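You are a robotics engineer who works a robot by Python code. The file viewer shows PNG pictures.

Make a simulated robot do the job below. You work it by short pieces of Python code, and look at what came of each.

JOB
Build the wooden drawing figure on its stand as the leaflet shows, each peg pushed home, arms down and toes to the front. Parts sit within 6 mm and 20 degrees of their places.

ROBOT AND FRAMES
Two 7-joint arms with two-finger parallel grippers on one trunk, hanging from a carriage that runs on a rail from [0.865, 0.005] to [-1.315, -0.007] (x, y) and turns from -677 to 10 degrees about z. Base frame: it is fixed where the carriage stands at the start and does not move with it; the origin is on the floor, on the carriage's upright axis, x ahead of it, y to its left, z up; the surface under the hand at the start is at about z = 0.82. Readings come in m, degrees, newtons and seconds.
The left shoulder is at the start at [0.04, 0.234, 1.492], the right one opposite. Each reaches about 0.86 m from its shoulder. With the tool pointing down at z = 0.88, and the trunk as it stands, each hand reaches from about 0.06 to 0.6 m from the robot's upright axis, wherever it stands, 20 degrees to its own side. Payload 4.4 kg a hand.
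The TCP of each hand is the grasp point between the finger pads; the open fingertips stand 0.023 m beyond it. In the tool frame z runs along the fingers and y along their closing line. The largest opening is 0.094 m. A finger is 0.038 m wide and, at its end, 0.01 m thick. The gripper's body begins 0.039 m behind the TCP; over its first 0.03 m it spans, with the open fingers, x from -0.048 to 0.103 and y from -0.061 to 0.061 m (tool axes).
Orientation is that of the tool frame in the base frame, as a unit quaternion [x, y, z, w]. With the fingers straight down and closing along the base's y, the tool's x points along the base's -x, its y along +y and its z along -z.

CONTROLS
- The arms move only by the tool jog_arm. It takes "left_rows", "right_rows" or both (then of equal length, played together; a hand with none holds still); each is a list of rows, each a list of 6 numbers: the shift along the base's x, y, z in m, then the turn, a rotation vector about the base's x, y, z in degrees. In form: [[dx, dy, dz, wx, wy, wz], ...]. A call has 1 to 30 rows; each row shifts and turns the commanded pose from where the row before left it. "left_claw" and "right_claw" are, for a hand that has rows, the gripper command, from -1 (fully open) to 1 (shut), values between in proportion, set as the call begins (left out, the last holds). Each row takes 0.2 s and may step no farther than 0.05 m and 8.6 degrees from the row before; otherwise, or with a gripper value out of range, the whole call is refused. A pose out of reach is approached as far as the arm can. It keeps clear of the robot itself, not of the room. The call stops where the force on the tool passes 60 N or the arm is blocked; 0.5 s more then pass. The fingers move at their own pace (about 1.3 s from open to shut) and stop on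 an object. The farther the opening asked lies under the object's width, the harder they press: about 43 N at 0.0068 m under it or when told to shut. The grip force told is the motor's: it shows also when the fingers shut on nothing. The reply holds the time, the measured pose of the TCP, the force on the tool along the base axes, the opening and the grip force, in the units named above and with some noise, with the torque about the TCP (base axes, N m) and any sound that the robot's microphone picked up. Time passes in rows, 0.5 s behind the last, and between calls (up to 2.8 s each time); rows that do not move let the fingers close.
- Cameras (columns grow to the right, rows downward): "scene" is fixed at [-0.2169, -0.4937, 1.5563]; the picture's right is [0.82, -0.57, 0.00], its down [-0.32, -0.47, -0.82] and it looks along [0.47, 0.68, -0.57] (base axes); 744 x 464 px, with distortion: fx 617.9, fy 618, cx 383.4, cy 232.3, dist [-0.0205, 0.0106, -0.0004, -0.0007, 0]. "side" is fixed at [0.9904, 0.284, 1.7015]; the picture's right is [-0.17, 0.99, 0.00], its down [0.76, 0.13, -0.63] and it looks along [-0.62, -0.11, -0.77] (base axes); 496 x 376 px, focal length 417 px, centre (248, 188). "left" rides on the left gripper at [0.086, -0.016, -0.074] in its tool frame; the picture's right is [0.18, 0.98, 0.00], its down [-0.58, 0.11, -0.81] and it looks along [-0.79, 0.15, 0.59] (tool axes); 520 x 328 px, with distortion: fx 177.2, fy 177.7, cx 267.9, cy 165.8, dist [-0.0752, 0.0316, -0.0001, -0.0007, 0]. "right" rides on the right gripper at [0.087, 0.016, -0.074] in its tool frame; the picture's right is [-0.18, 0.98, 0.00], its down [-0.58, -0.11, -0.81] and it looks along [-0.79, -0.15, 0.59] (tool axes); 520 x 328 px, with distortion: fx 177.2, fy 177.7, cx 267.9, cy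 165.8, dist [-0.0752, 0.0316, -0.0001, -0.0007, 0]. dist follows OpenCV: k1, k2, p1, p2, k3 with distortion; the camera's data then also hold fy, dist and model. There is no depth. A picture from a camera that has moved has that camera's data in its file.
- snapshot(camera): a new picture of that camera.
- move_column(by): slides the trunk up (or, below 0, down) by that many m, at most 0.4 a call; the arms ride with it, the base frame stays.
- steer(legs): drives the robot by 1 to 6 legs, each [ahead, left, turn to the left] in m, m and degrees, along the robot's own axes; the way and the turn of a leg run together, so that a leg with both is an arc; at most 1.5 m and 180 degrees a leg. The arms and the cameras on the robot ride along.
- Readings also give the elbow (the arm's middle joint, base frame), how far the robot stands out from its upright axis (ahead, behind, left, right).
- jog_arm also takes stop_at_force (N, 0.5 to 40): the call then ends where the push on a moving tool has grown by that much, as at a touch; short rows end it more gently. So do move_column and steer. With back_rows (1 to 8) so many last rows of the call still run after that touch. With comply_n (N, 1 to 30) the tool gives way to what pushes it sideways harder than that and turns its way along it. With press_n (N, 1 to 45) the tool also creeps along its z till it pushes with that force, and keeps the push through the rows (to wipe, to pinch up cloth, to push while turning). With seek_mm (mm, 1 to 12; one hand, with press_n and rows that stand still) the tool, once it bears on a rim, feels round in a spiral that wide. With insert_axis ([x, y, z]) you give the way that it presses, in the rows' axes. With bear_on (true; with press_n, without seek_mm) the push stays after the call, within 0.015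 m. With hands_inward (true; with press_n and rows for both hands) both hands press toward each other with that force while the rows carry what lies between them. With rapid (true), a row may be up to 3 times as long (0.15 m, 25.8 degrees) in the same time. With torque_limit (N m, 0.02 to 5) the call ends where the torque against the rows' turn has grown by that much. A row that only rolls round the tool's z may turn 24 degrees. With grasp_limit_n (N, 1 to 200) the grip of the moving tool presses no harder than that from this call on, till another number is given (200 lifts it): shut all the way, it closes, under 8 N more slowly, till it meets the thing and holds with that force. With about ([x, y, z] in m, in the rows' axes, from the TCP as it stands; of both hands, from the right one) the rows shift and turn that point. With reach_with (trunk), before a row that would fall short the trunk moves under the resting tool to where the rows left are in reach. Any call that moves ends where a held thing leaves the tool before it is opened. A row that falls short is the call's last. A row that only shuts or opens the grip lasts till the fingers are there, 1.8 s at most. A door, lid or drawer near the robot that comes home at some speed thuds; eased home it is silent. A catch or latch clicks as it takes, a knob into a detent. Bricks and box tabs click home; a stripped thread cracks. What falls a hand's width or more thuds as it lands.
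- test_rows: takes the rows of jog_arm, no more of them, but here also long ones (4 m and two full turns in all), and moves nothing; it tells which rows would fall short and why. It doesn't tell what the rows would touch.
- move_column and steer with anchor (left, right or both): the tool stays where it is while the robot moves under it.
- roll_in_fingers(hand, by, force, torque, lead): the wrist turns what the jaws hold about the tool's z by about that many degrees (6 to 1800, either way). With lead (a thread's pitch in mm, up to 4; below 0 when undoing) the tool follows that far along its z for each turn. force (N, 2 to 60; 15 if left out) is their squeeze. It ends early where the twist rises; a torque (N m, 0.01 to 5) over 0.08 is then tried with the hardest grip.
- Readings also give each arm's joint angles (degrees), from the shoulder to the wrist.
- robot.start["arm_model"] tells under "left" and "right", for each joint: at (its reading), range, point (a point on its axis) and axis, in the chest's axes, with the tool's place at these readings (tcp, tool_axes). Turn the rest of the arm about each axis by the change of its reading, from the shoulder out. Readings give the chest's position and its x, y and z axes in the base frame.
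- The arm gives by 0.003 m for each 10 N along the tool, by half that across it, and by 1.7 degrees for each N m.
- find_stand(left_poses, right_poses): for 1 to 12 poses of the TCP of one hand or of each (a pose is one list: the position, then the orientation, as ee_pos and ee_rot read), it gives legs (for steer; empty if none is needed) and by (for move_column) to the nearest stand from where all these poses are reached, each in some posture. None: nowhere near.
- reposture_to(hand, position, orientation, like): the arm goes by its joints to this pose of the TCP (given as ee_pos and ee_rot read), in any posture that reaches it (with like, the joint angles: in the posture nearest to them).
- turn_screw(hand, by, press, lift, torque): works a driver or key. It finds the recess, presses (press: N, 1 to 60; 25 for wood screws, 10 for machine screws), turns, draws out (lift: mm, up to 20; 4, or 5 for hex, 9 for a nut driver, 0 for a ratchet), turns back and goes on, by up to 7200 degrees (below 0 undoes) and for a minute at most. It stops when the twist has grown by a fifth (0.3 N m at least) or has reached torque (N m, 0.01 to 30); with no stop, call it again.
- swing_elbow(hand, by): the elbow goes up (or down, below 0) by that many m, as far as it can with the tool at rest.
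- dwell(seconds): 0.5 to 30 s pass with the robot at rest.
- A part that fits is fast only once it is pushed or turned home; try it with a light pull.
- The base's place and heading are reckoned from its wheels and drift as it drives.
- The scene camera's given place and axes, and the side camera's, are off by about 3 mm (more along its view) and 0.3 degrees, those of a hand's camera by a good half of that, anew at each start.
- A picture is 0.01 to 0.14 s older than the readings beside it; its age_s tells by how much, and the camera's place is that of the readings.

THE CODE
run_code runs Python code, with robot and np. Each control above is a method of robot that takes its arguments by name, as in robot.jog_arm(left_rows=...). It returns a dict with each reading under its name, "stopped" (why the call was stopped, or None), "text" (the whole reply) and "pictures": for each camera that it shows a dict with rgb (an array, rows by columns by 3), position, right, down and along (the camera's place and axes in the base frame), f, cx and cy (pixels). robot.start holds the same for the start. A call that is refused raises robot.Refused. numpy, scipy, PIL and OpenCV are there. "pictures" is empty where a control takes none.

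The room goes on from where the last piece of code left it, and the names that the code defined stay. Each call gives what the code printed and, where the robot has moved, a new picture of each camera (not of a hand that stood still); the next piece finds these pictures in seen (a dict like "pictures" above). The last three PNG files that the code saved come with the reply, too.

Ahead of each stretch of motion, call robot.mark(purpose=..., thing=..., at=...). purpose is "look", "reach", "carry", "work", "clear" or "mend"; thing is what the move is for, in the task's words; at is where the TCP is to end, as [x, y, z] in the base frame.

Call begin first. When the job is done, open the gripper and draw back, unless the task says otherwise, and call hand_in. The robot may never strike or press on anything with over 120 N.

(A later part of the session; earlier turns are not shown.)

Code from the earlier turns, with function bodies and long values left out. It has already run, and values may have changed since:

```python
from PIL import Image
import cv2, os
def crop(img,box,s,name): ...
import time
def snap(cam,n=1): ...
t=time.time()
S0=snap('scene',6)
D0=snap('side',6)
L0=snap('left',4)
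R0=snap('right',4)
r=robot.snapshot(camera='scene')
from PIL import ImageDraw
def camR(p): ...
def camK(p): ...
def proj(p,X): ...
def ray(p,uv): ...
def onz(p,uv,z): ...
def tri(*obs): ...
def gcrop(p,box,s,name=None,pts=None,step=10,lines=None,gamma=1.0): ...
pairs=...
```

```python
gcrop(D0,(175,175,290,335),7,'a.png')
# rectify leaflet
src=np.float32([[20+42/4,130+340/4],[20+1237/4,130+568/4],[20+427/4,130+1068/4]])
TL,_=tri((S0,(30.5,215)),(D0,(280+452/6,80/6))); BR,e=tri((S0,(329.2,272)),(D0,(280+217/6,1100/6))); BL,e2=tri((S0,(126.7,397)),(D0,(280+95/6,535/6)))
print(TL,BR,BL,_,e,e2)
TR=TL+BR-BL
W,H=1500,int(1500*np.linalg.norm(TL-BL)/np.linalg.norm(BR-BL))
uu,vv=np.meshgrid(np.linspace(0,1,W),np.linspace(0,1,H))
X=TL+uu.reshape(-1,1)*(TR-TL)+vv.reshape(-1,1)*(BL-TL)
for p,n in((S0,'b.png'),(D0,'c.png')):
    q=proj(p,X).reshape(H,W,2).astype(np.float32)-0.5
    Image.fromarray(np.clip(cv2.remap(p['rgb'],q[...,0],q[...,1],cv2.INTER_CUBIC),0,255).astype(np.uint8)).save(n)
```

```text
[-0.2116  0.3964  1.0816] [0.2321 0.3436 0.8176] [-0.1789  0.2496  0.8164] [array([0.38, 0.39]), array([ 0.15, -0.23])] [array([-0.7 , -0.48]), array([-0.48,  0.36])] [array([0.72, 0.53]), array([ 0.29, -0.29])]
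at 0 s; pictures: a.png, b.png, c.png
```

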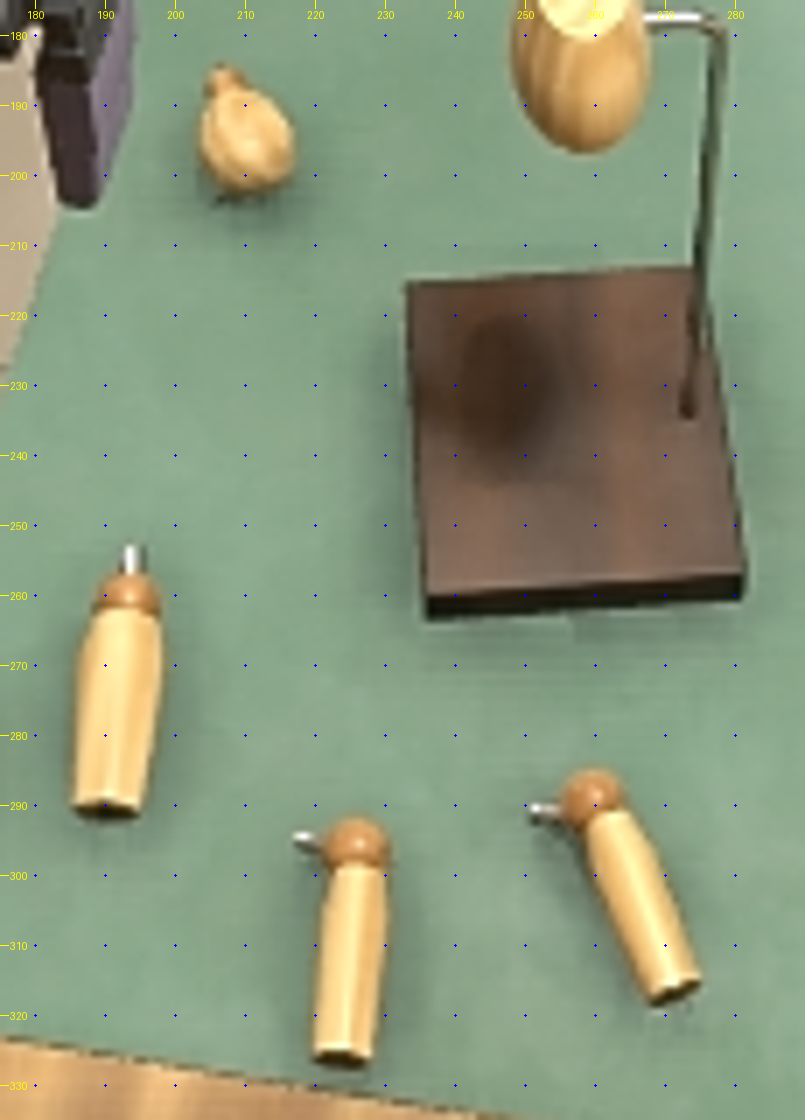

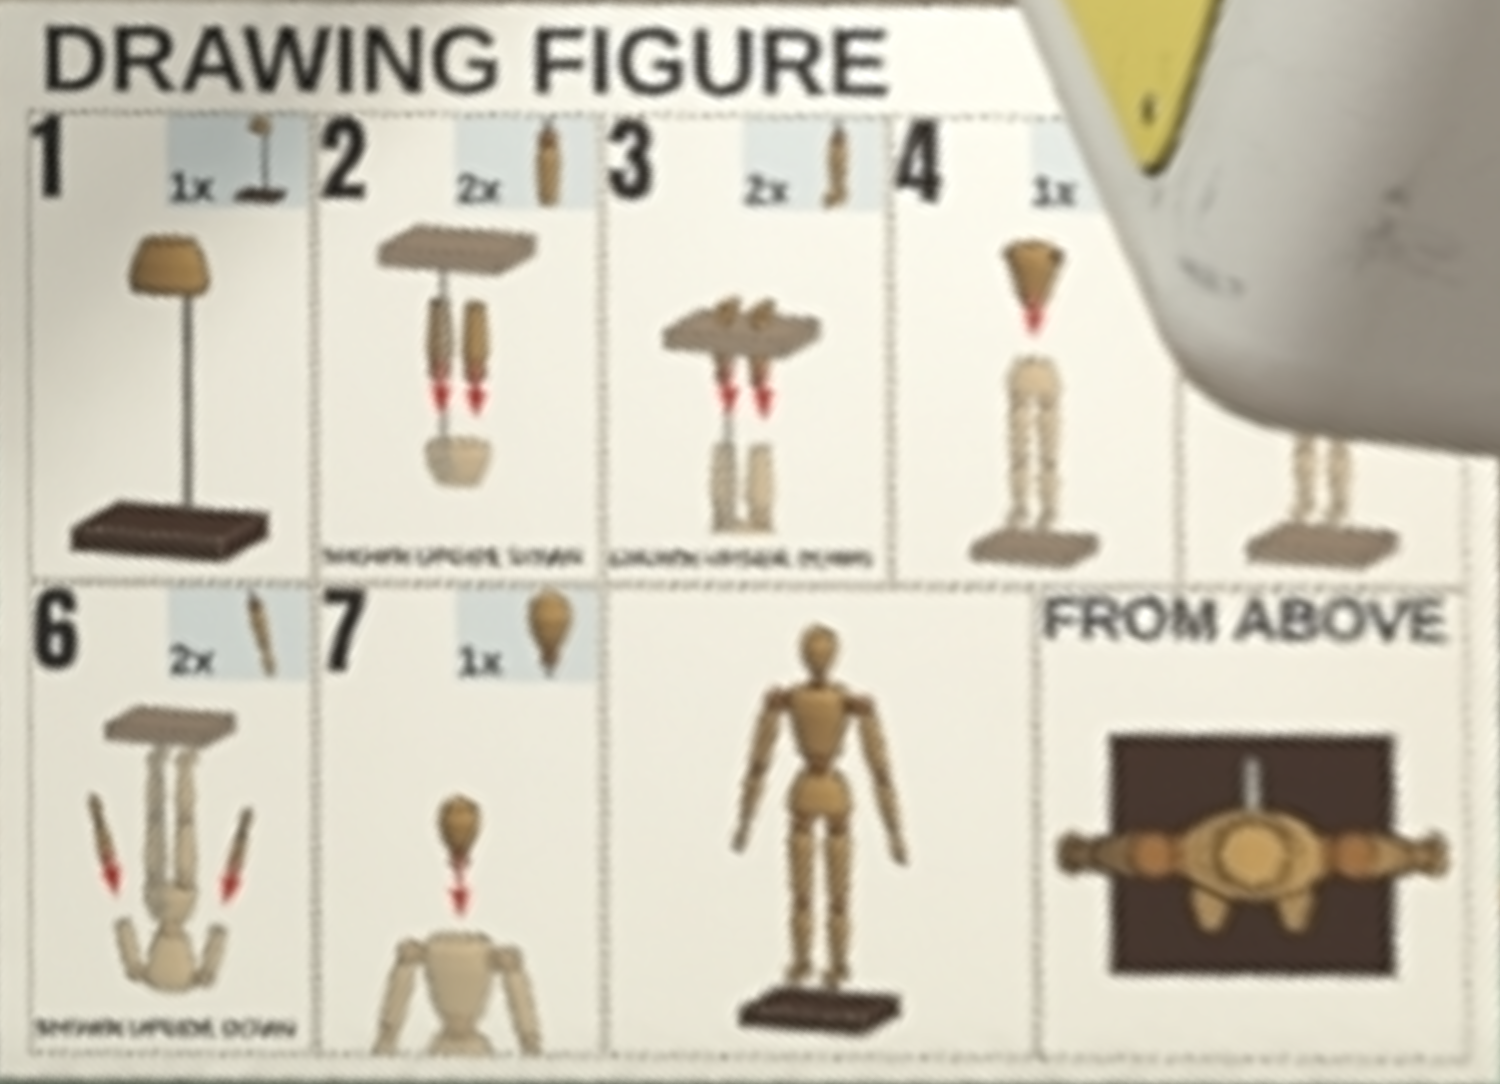

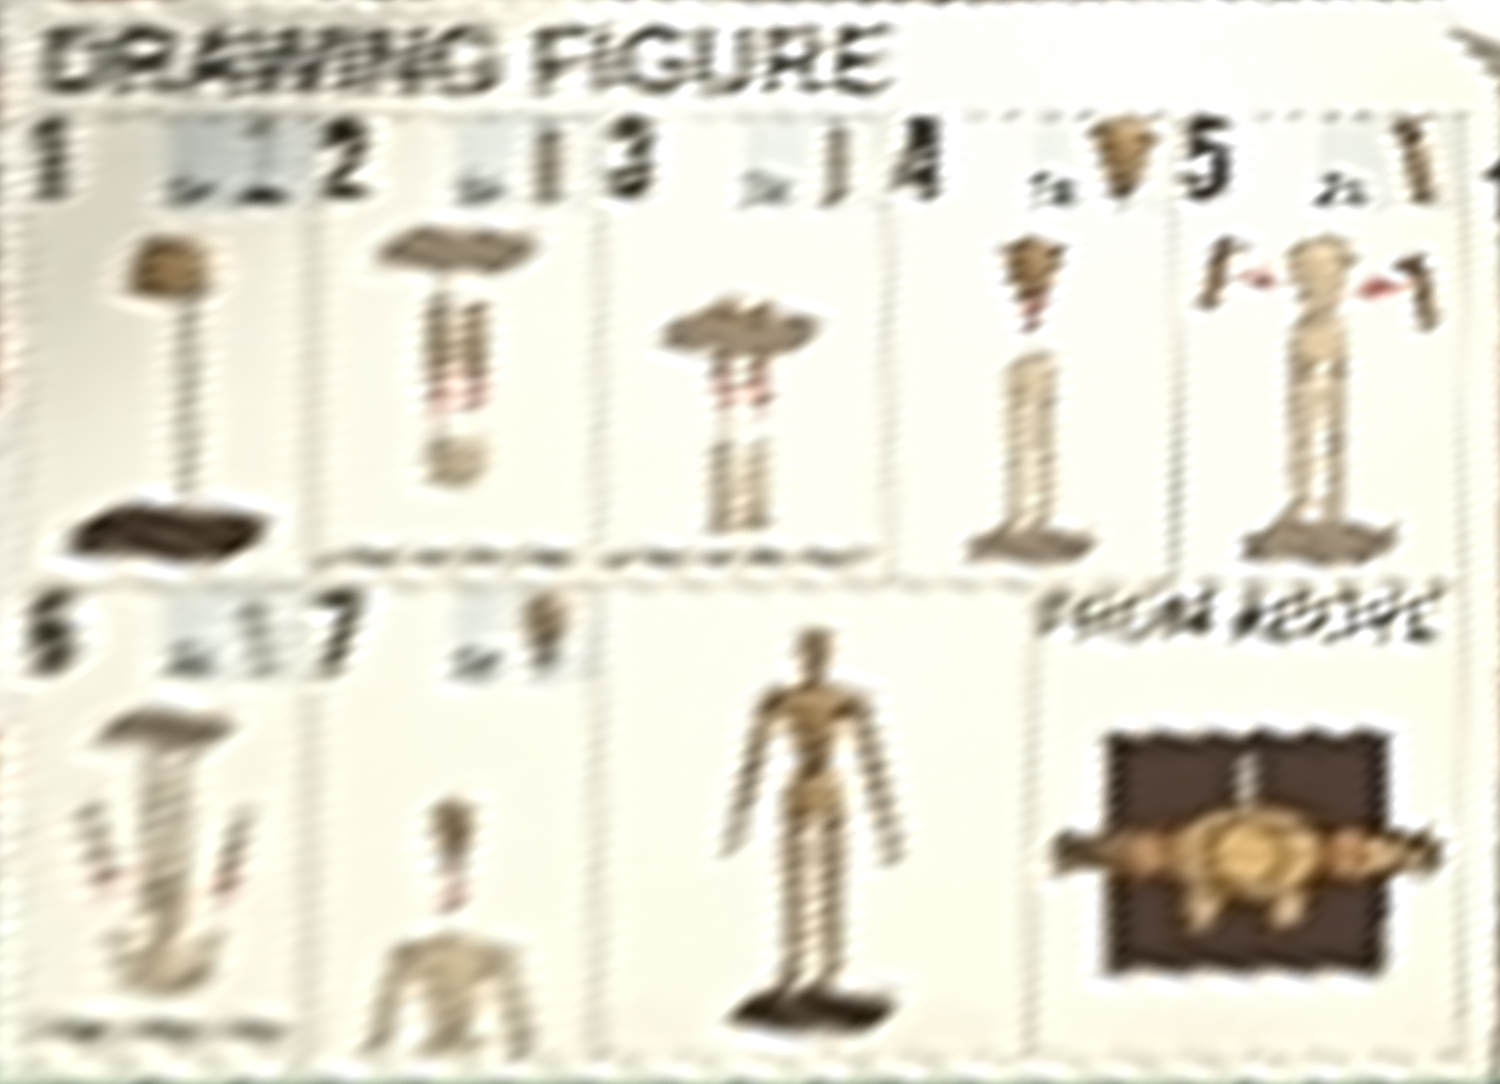

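```python
pp={
'thighA tip':((535.3,288.3),(193.8,253.2)),'thighA ball':((542.3,284.5),(193.2,260.8)),'thighA end':((563.2,270.6),(190.1,290.7)),
'thighB tip':((443.8,217),(312.4,276)),'thighB ball':((450.3,214.7),(312.8,284.3)),'thighB end':((472.2,205.6),(313.4,316.6)),
'shinA tip':((327.3,215),(376.6,215)),'shinA ball':((336.5,213.5),(376.1,221.8)),'shinA ankle':((362,208),(373.2,244)),'shinA toe':((371,213.5),(359.2,242.5)),
'shinB tip':((433.6,172.5),(390.8,335.8)),'shinB ball':((437,176),(381.5,333.5)),'shinB ankle':((451,190),(350.5,326.2)),'shinB toe':((443,192.5),(350.3,310.3)),
'chest tip':((354.5,237.6),(337,212)),'chest ball':((366.3,235.3),(333,217)),'chest sh1':((396.4,242.1),(308,229)),'chest neck':((400,229),(318.3,236.6)),
'uaA tip':((537.8,256.3),(216.8,294.6)),'uaA ball':((532,248.6),(225.7,295.9)),'uaA end':((551.5,237.3),(223.8,326.2)),
'uaB tip':((504,242.6),(250.5,290.8)),'uaB ball':((496.8,236.6),(259.5,289.2)),'uaB end':((505.7,221.5),(271.2,316.7)),
'faA tip':((353,265.2),(309,193.6)),'faA ball':((346.7,260.5),(316.3,194.2)),'faA end':((319,244.5),(348.8,196.1)),
'faB tip':((396,204.3),(360.7,266.6)),'faB ball':((399.8,207.5),(352,264.8)),'faB end':((422.3,229),(314.3,258.5)),
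'head tip':((449,349.5),(205,184)),'head neck':((453,342.5),(206.6,186.6)),'head ctr':((462,327),(210.5,195.5)),
}
PT={}
for k,(a,b) in pp.items():
    X,e=tri((S0,a),(D0,b)); PT[k]=X; print(k,X,e)
for a,b in [('thighA tip','thighA ball'),('thighA ball','thighA end'),('thighB tip','thighB ball'),('thighB ball','thighB end'),('shinA tip','shinA ball'),('shinA ball','shinA ankle'),('shinB tip','shinB ball'),('shinB ball','shinB ankle'),('chest tip','chest neck'),('uaA tip','uaA ball'),('uaA ball','uaA end'),('uaB tip','uaB ball'),('uaB ball','uaB end'),('faA tip','faA end'),('faB tip','faB end'),('head tip','head ctr')]:
    d=PT[a]-PT[b]; print(a,b,round(np.linalg.norm(d)*1000,1),round(np.degrees(np.arctan2(d[1],d[0])),1),round(np.degrees(np.arcsin(d[2]/np.linalg.norm(d))),1))
# top-down ortho map
xs=np.arange(-0.3,1.1,0.001); ys=np.arange(0.8,-0.3,-0.001)
xx,yy=np.meshgrid(xs,ys); X=np.c_[xx.ravel(),yy.ravel(),np.full(xx.size,0.822)]
for p,n in((S0,'a.png'),(D0,'b.png')):
    q=proj(p,X).reshape(*xx.shape,2).astype(np.float32)-0.5
    im=Image.fromarray(np.clip(cv2.remap(p['rgb'],q[...,0],q[...,1],cv2.INTER_CUBIC),0,255).astype(np.uint8))
    d=ImageDraw.Draw(im)
    for x in np.arange(-0.3,1.1,0.1):
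        d.line([((x+0.3)*1000,0),((x+0.3)*1000,1100)],fill=(0,0,255)); d.text(((x+0.3)*1000+2,2),'%.1f'%x,fill=(255,0,0))
    for y in np.arange(-0.3,0.8,0.1):
        d.line([(0,(0.8-y)*1000),(1400,(0.8-y)*1000)],fill=(0,0,255)); d.text((2,(0.8-y)*1000+2),'%.1f'%y,fill=(255,0,0))
    im.save(n)
```

```text
thighA tip [0.5104 0.0696 0.8313] [array([-0.4 , -0.13]), array([-0.29,  0.12])]
thighA ball [0.5303 0.0722 0.8297] [array([-0.93, -0.29]), array([-0.7 ,  0.29])]
thighA end [0.602  0.0833 0.8231] [array([-0.59, -0.16]), array([-0.48,  0.2 ])]
thighB tip [0.5238 0.3525 0.832 ] [array([-0.69, -0.37]), array([-0.62,  0.38])]
thighB ball [0.5435 0.3548 0.8297] [array([-0.86, -0.45]), array([-0.79,  0.48])]
thighB end [0.6155 0.3628 0.8228] [array([-0.48, -0.23]), array([-0.48,  0.28])]
shinA tip [0.3226 0.5028 0.8308] [array([-0.32, -0.24]), array([-0.27,  0.21])]
shinA ball [0.3436 0.5008 0.8287] [array([-0.67, -0.51]), array([-0.58,  0.45])]
shinA ankle [0.4066 0.4945 0.8229] [array([-0.31, -0.22]), array([-0.29,  0.21])]
shinA toe [0.4089 0.4608 0.8249] [array([-0.09, -0.06]), array([-0.08,  0.06])]
shinB tip [0.6327 0.5246 0.8289] [array([-0.61, -0.37]), array([-0.7 ,  0.45])]
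shinB ball [0.6299 0.5066 0.8277] [array([-0.28, -0.17]), array([-0.32,  0.2 ])]
shinB ankle [0.6222 0.4436 0.8215] [array([-0.11, -0.06]), array([-0.12,  0.07])]
shinB toe [0.5913 0.4393 0.8287] [array([-1.04, -0.59]), array([-1.07,  0.67])]
chest tip [0.3278 0.4025 0.827 ] [array([-0.63, -0.43]), array([-0.5 ,  0.36])]
chest ball [0.3492 0.3918 0.831 ] [array([-0.97, -0.65]), array([-0.78,  0.56])]
chest sh1 [0.3901 0.3356 0.8271] [array([0.89, 0.53]), array([ 0.7 , -0.47])]
chest neck [0.4156 0.3606 0.8365] [array([0.3 , 0.18]), array([ 0.25, -0.17])]
uaA tip [0.5992 0.1454 0.8204] [array([-0.05, -0.02]), array([-0.04,  0.02])]
uaA ball [0.6019 0.166  0.8262] [array([-0.41, -0.13]), array([-0.34,  0.16])]
uaA end [0.6689 0.1752 0.8223] [array([-0.58, -0.17]), array([-0.53,  0.24])]
uaB tip [0.5771 0.2188 0.82  ] [array([-0.04, -0.02]), array([-0.04,  0.02])]
uaB ball [0.5731 0.2381 0.826 ] [array([-0.4 , -0.16]), array([-0.35,  0.18])]
uaB end [0.6314 0.2724 0.8232] [array([-0.57, -0.23]), array([-0.53,  0.28])]
faA tip [0.2769 0.327  0.8247] [array([-0.44, -0.29]), array([-0.31,  0.23])]
faA ball [0.2751 0.3467 0.8244] [array([-0.28, -0.19]), array([-0.2 ,  0.15])]
faA end [0.2616 0.4337 0.8176] [array([-0.37, -0.27]), array([-0.28,  0.22])]
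faB tip [0.4764 0.4632 0.8246] [array([-0.68, -0.44]), array([-0.64,  0.44])]
faB ball [0.4746 0.444  0.8257] [array([-0.12, -0.08]), array([-0.12,  0.08])]
faB end [0.4693 0.3554 0.8195] [array([-0.28, -0.16]), array([-0.24,  0.16])]
head tip [0.2875 0.0447 0.8219] [array([0.6 , 0.27]), array([ 0.35, -0.17])]
head neck [0.2999 0.0514 0.8262] [array([-0.05, -0.02]), array([-0.03,  0.01])]
head ctr [0.3326 0.069  0.8308] [array([-0.74, -0.32]), array([-0.46,  0.23])]
thighA tip thighA ball 20.2 -172.8 4.5
thighA ball thighA end 72.8 -171.1 5.2
thighB tip thighB ball 20.0 -173.5 6.6
thighB ball thighB end 72.8 -173.6 5.4
shinA tip shinA ball 21.2 174.5 5.6
shinA ball shinA ankle 63.6 174.3 5.3
shinB tip shinB ball 18.2 81.3 3.5
shinB ball shinB ankle 63.8 83.0 5.6
chest tip chest neck 97.8 154.5 -5.6
uaA tip uaA ball 21.6 -97.5 -15.8
uaA ball uaA end 67.7 -172.2 3.3
uaB tip uaB ball 20.5 -78.4 -17.0
uaB ball uaB end 67.7 -149.5 2.4
faA tip faA end 108.1 -81.8 3.8
faB tip faB end 108.1 86.2 2.7
head tip head ctr 52.0 -151.7 -9.8
at 0 s; pictures: a.png, b.png
```

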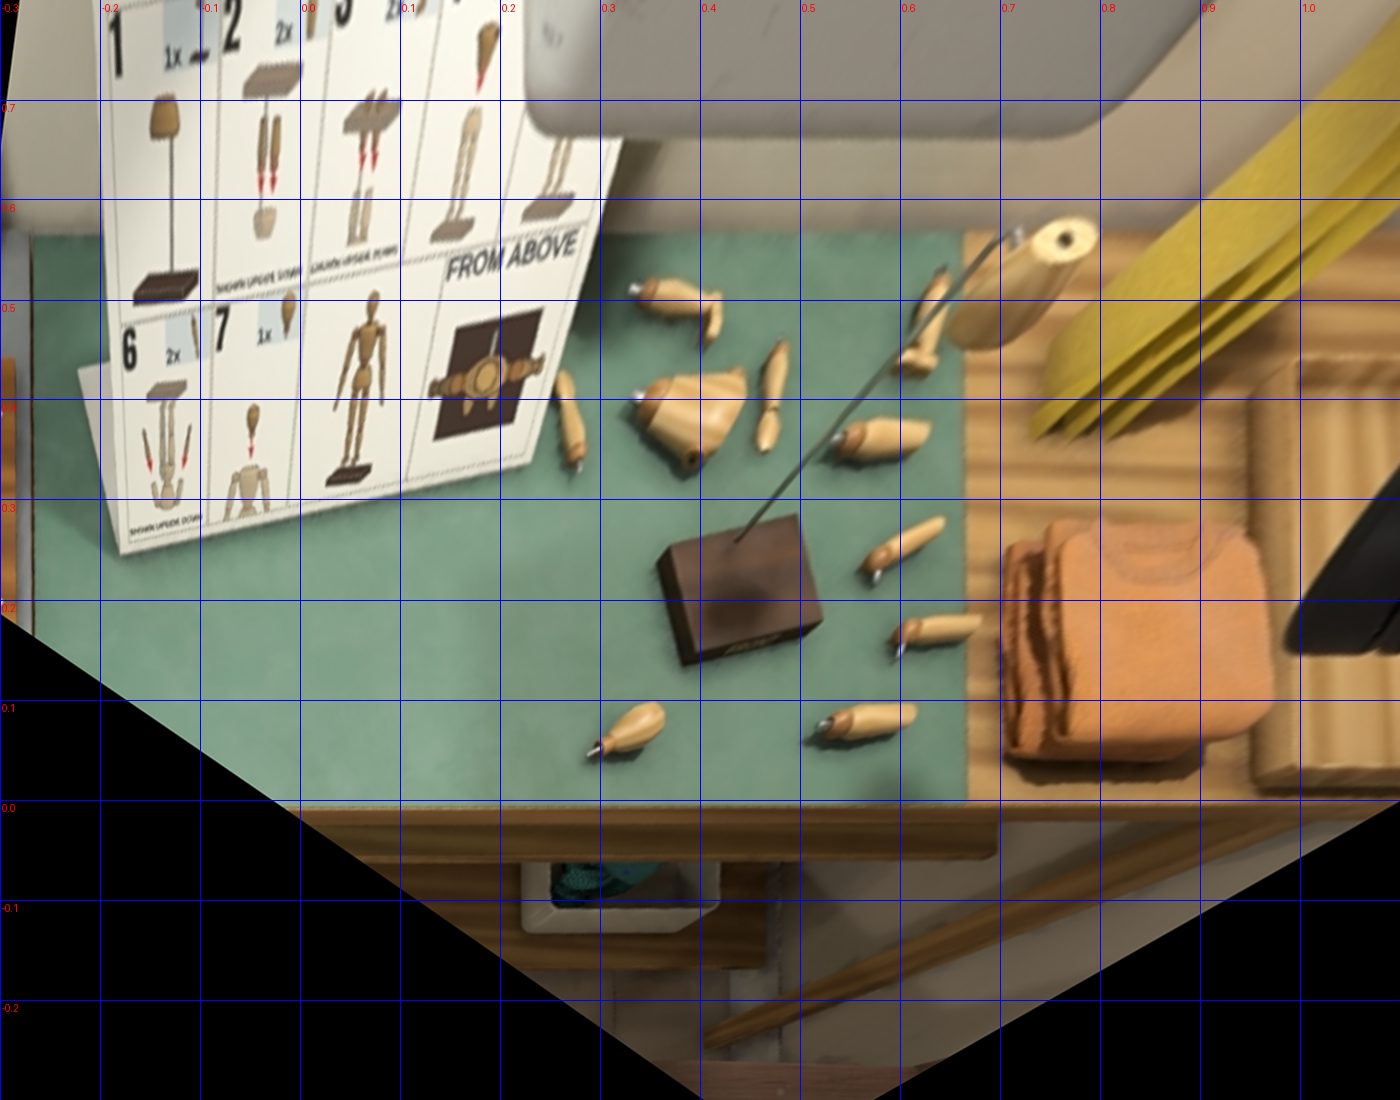

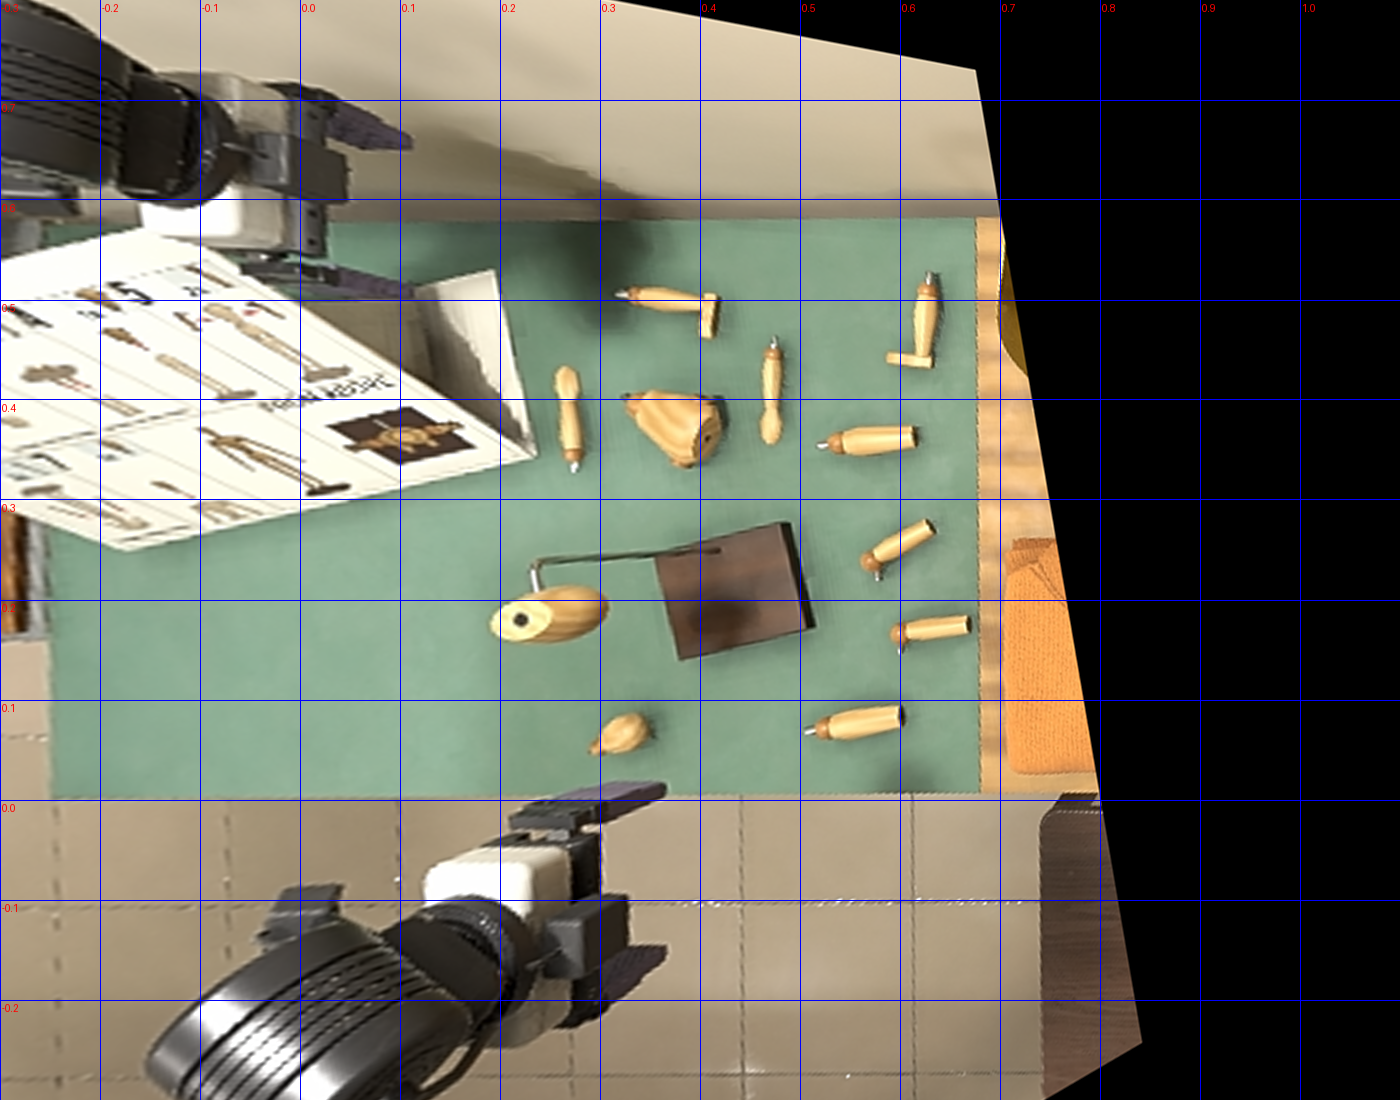

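```python
AM=robot.start['arm_model']
def fk_all(hand,q,chest=np.array([0,0.0005,1.492]),CR=np.eye(3)):
    m=AM[hand]; R=np.eye(3); t=np.zeros(3); pts=[];axs=[];Ts=[]
    for i in range(7):
        p=R@np.array(m['point'][i])+t; a=R@np.array(m['axis'][i]); a/=np.linalg.norm(a)
        pts.append(p);axs.append(a)
        th=np.radians(q[i]-m['at'][i]); K=np.array([[0,-a[2],a[1]],[a[2],0,-a[0]],[-a[1],a[0],0]])
        Ri=np.eye(3)+np.sin(th)*K+(1-np.cos(th))*K@K
        R=Ri@R; t=Ri@(t-p)+p
    tcp=R@np.array(m['tcp'])+t; TR=R@np.array(m['tool_axes']).T
    return CR@tcp+chest,CR@TR,np.array(pts)@CR.T+chest,np.array(axs)@CR.T
for h in('left','right'):
    print(h,fk_all(h,np.zeros(7)))
st=robot.start
lines=[];pts=[]
def skel(p):
    lines=[];pts=[]
    for h in('left','right'):
        tcp,R,J,A=fk_all(h,st[h+'_joint angles'])
        lines.append(proj(p,np.vstack([J,tcp]))); pts+=list(proj(p,np.vstack([J,tcp])))
    return lines,pts
l,pt=skel(D0); gcrop(D0,(0,0,496,376),3,'a.png',pts=pt,lines=l,step=20)
l,pt=skel(S0); gcrop(S0,(0,0,744,464),2,'b.png',pts=pt,lines=l,step=40)
gcrop(D0,(80,60,220,215),7,'c.png',step=20)
r=robot.test_rows(left_rows=[[0.086,-0.286,0.0,0,0,0]]); print(r)
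```

```text
left (array([0.04  , 0.2349, 0.63  ]), array([[-1.    , -0.    ,  0.0002],
       [-0.    ,  1.    , -0.    ],
       [-0.0002, -0.    , -1.    ]]), array([[0.04  , 0.1619, 1.492 ],
       [0.04  , 0.2348, 1.492 ],
       [0.04  , 0.2349, 1.3796],
       [0.0713, 0.2349, 1.1175],
       [0.04  , 0.2349, 1.0135],
       [0.0401, 0.2349, 0.792 ],
       [0.0401, 0.2349, 0.737 ]]), array([[ 0.    , -1.    ,  0.    ],
       [ 1.    ,  0.    ,  0.0001],
       [-0.0001, -0.0001,  1.    ],
       [-0.    , -1.    , -0.0001],
       [-0.0001, -0.    ,  1.    ],
       [-0.    , -1.    ,  0.    ],
       [-0.0002,  0.    ,  1.    ]]))
right (array([ 0.0401, -0.2339,  0.6301]), array([[-1.    ,  0.    ,  0.0002],
       [ 0.    ,  1.    , -0.0001],
       [-0.0002, -0.0001, -1.    ]]), array([[ 0.04  , -0.1609,  1.492 ],
       [ 0.04  , -0.2339,  1.492 ],
       [ 0.04  , -0.2339,  1.3797],
       [ 0.0713, -0.2338,  1.1175],
       [ 0.04  , -0.2339,  1.0134],
       [ 0.04  , -0.2339,  0.7921],
       [ 0.04  , -0.2339,  0.7371]]), array([[ 0.    , -1.    ,  0.    ],
       [-1.    ,  0.    , -0.0001],
       [ 0.0001, -0.    , -1.    ],
       [ 0.0001, -1.    ,  0.0001],
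       [ 0.0001, -0.0001, -1.    ],
       [-0.0001, -1.    ,  0.0001],
       [ 0.0002, -0.0001, -1.    ]]))
{'stopped': None, 'text': 'every row is in reach', 'every row is in reach': '', 'pictures': {}}
at 0 s; pictures: scene, side, a.png, b.png, c.png
```

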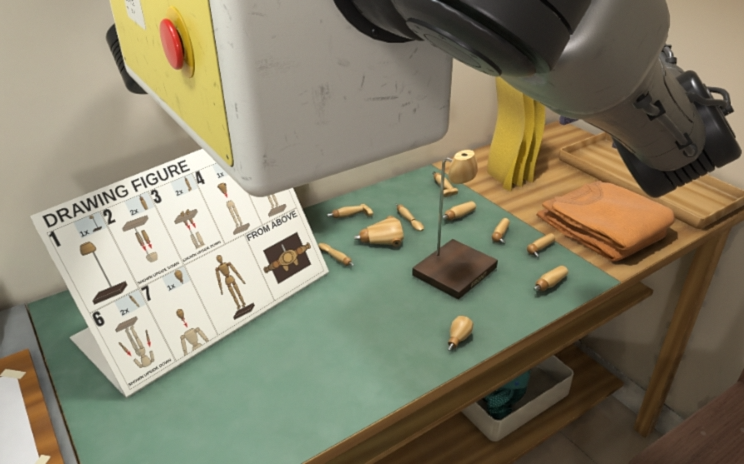

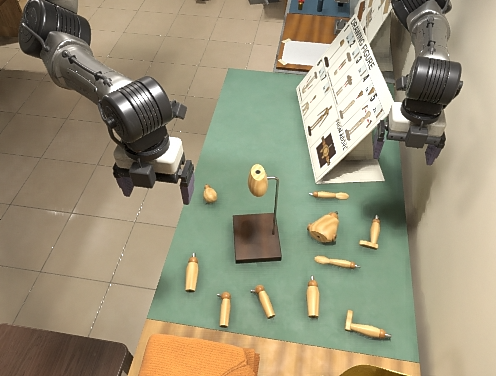

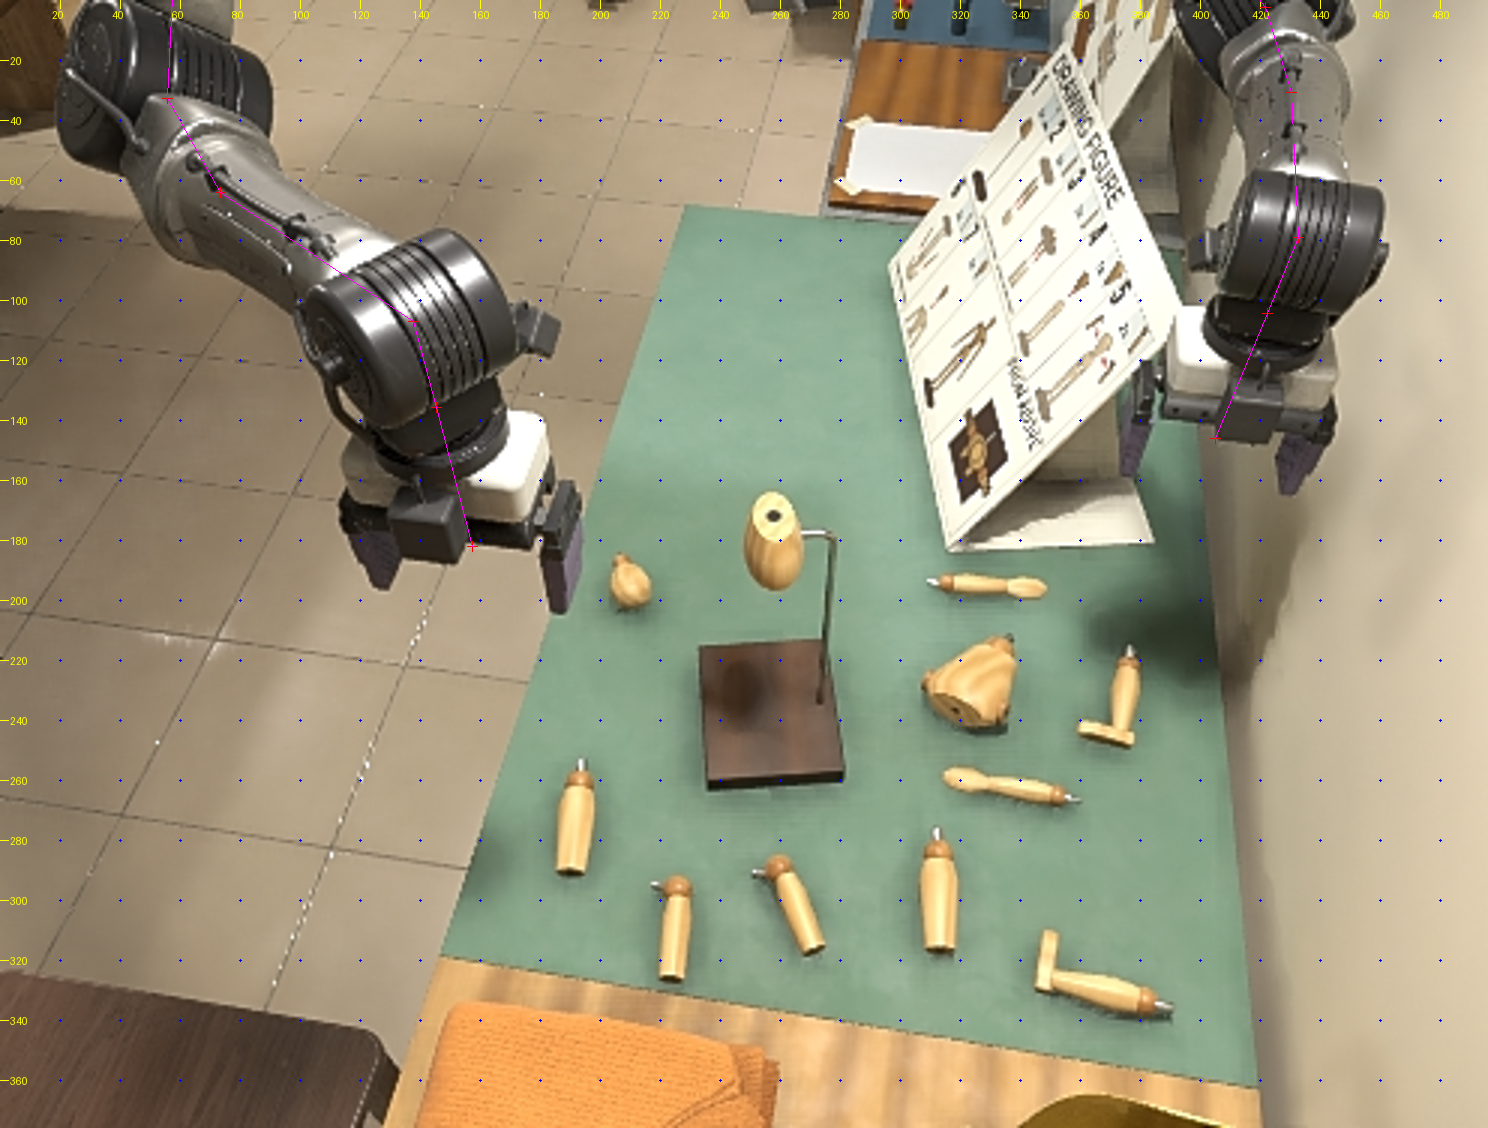

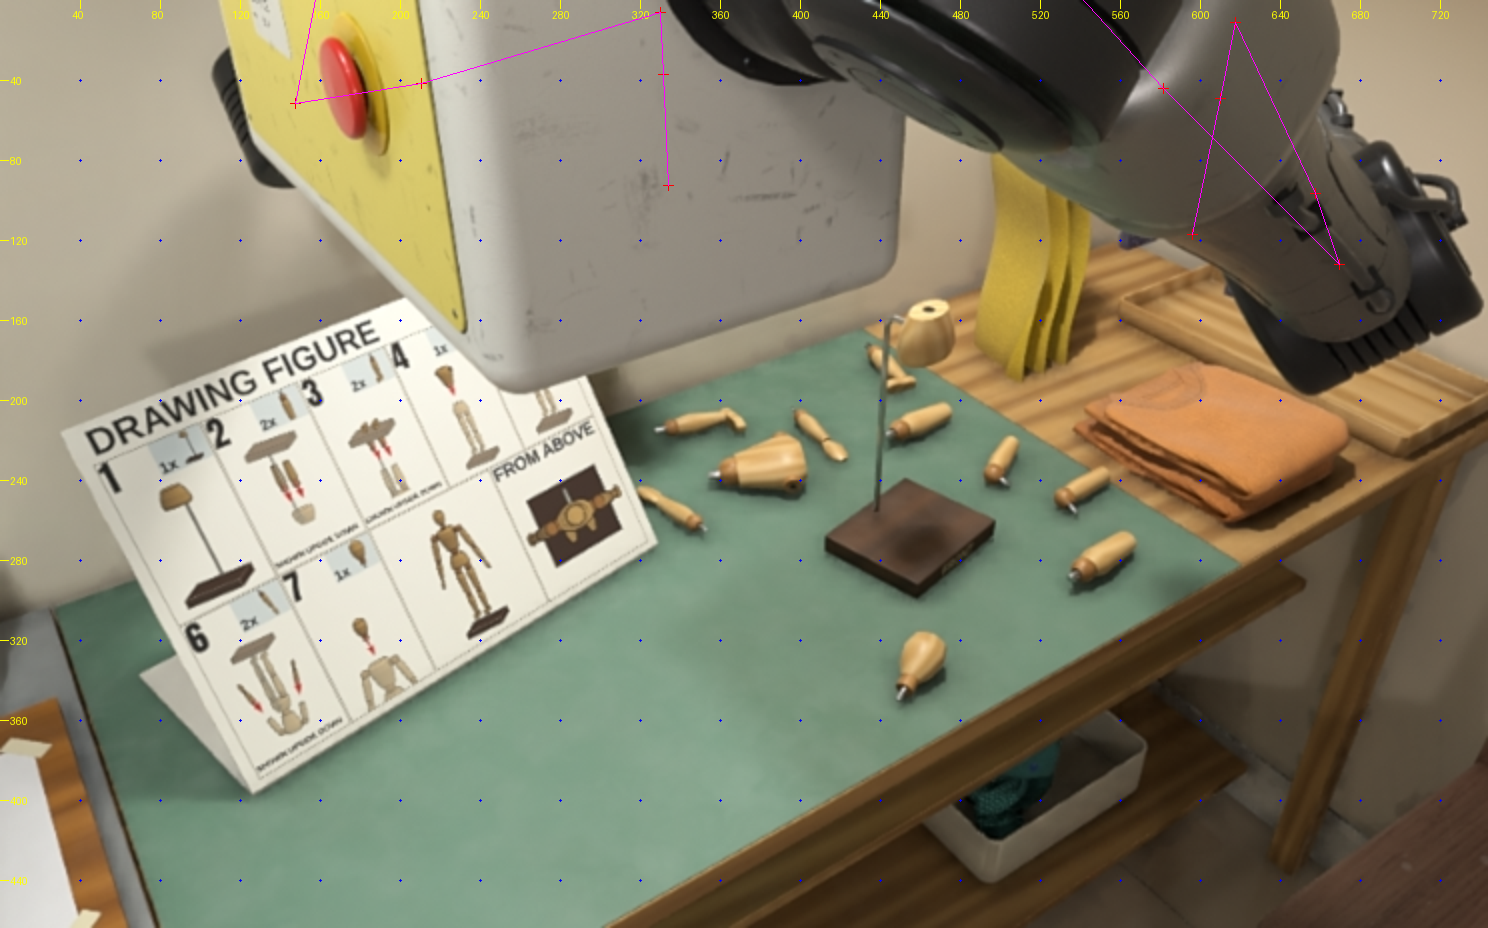

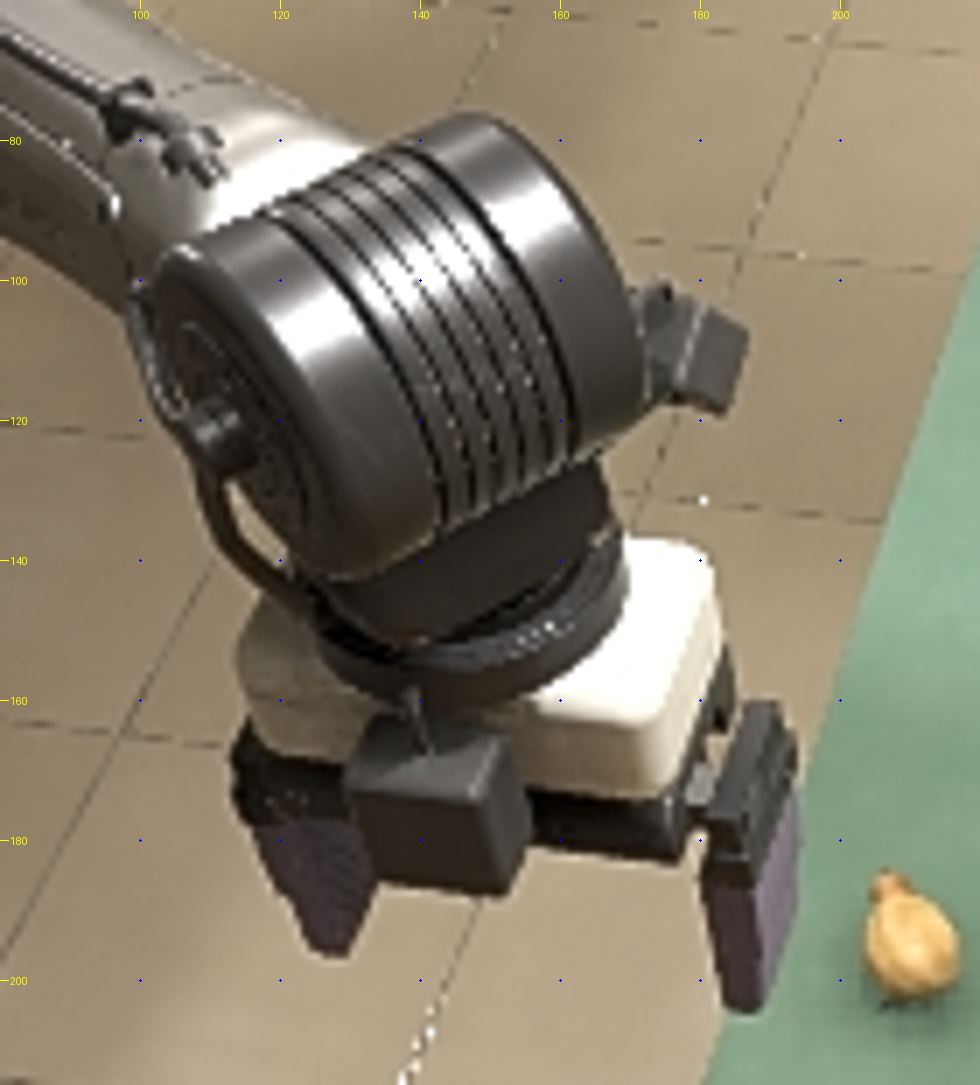

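```python
gcrop(R0,(130,60,430,260),5,'a.png',step=20,gamma=0.6)
gcrop(R0,(0,0,520,328),3,'b.png',step=20,gamma=0.8)
gcrop(L0,(0,0,520,328),3,'c.png',step=20,gamma=0.8)
```

```text
at 0 s; pictures: a.png, b.png, c.png
```

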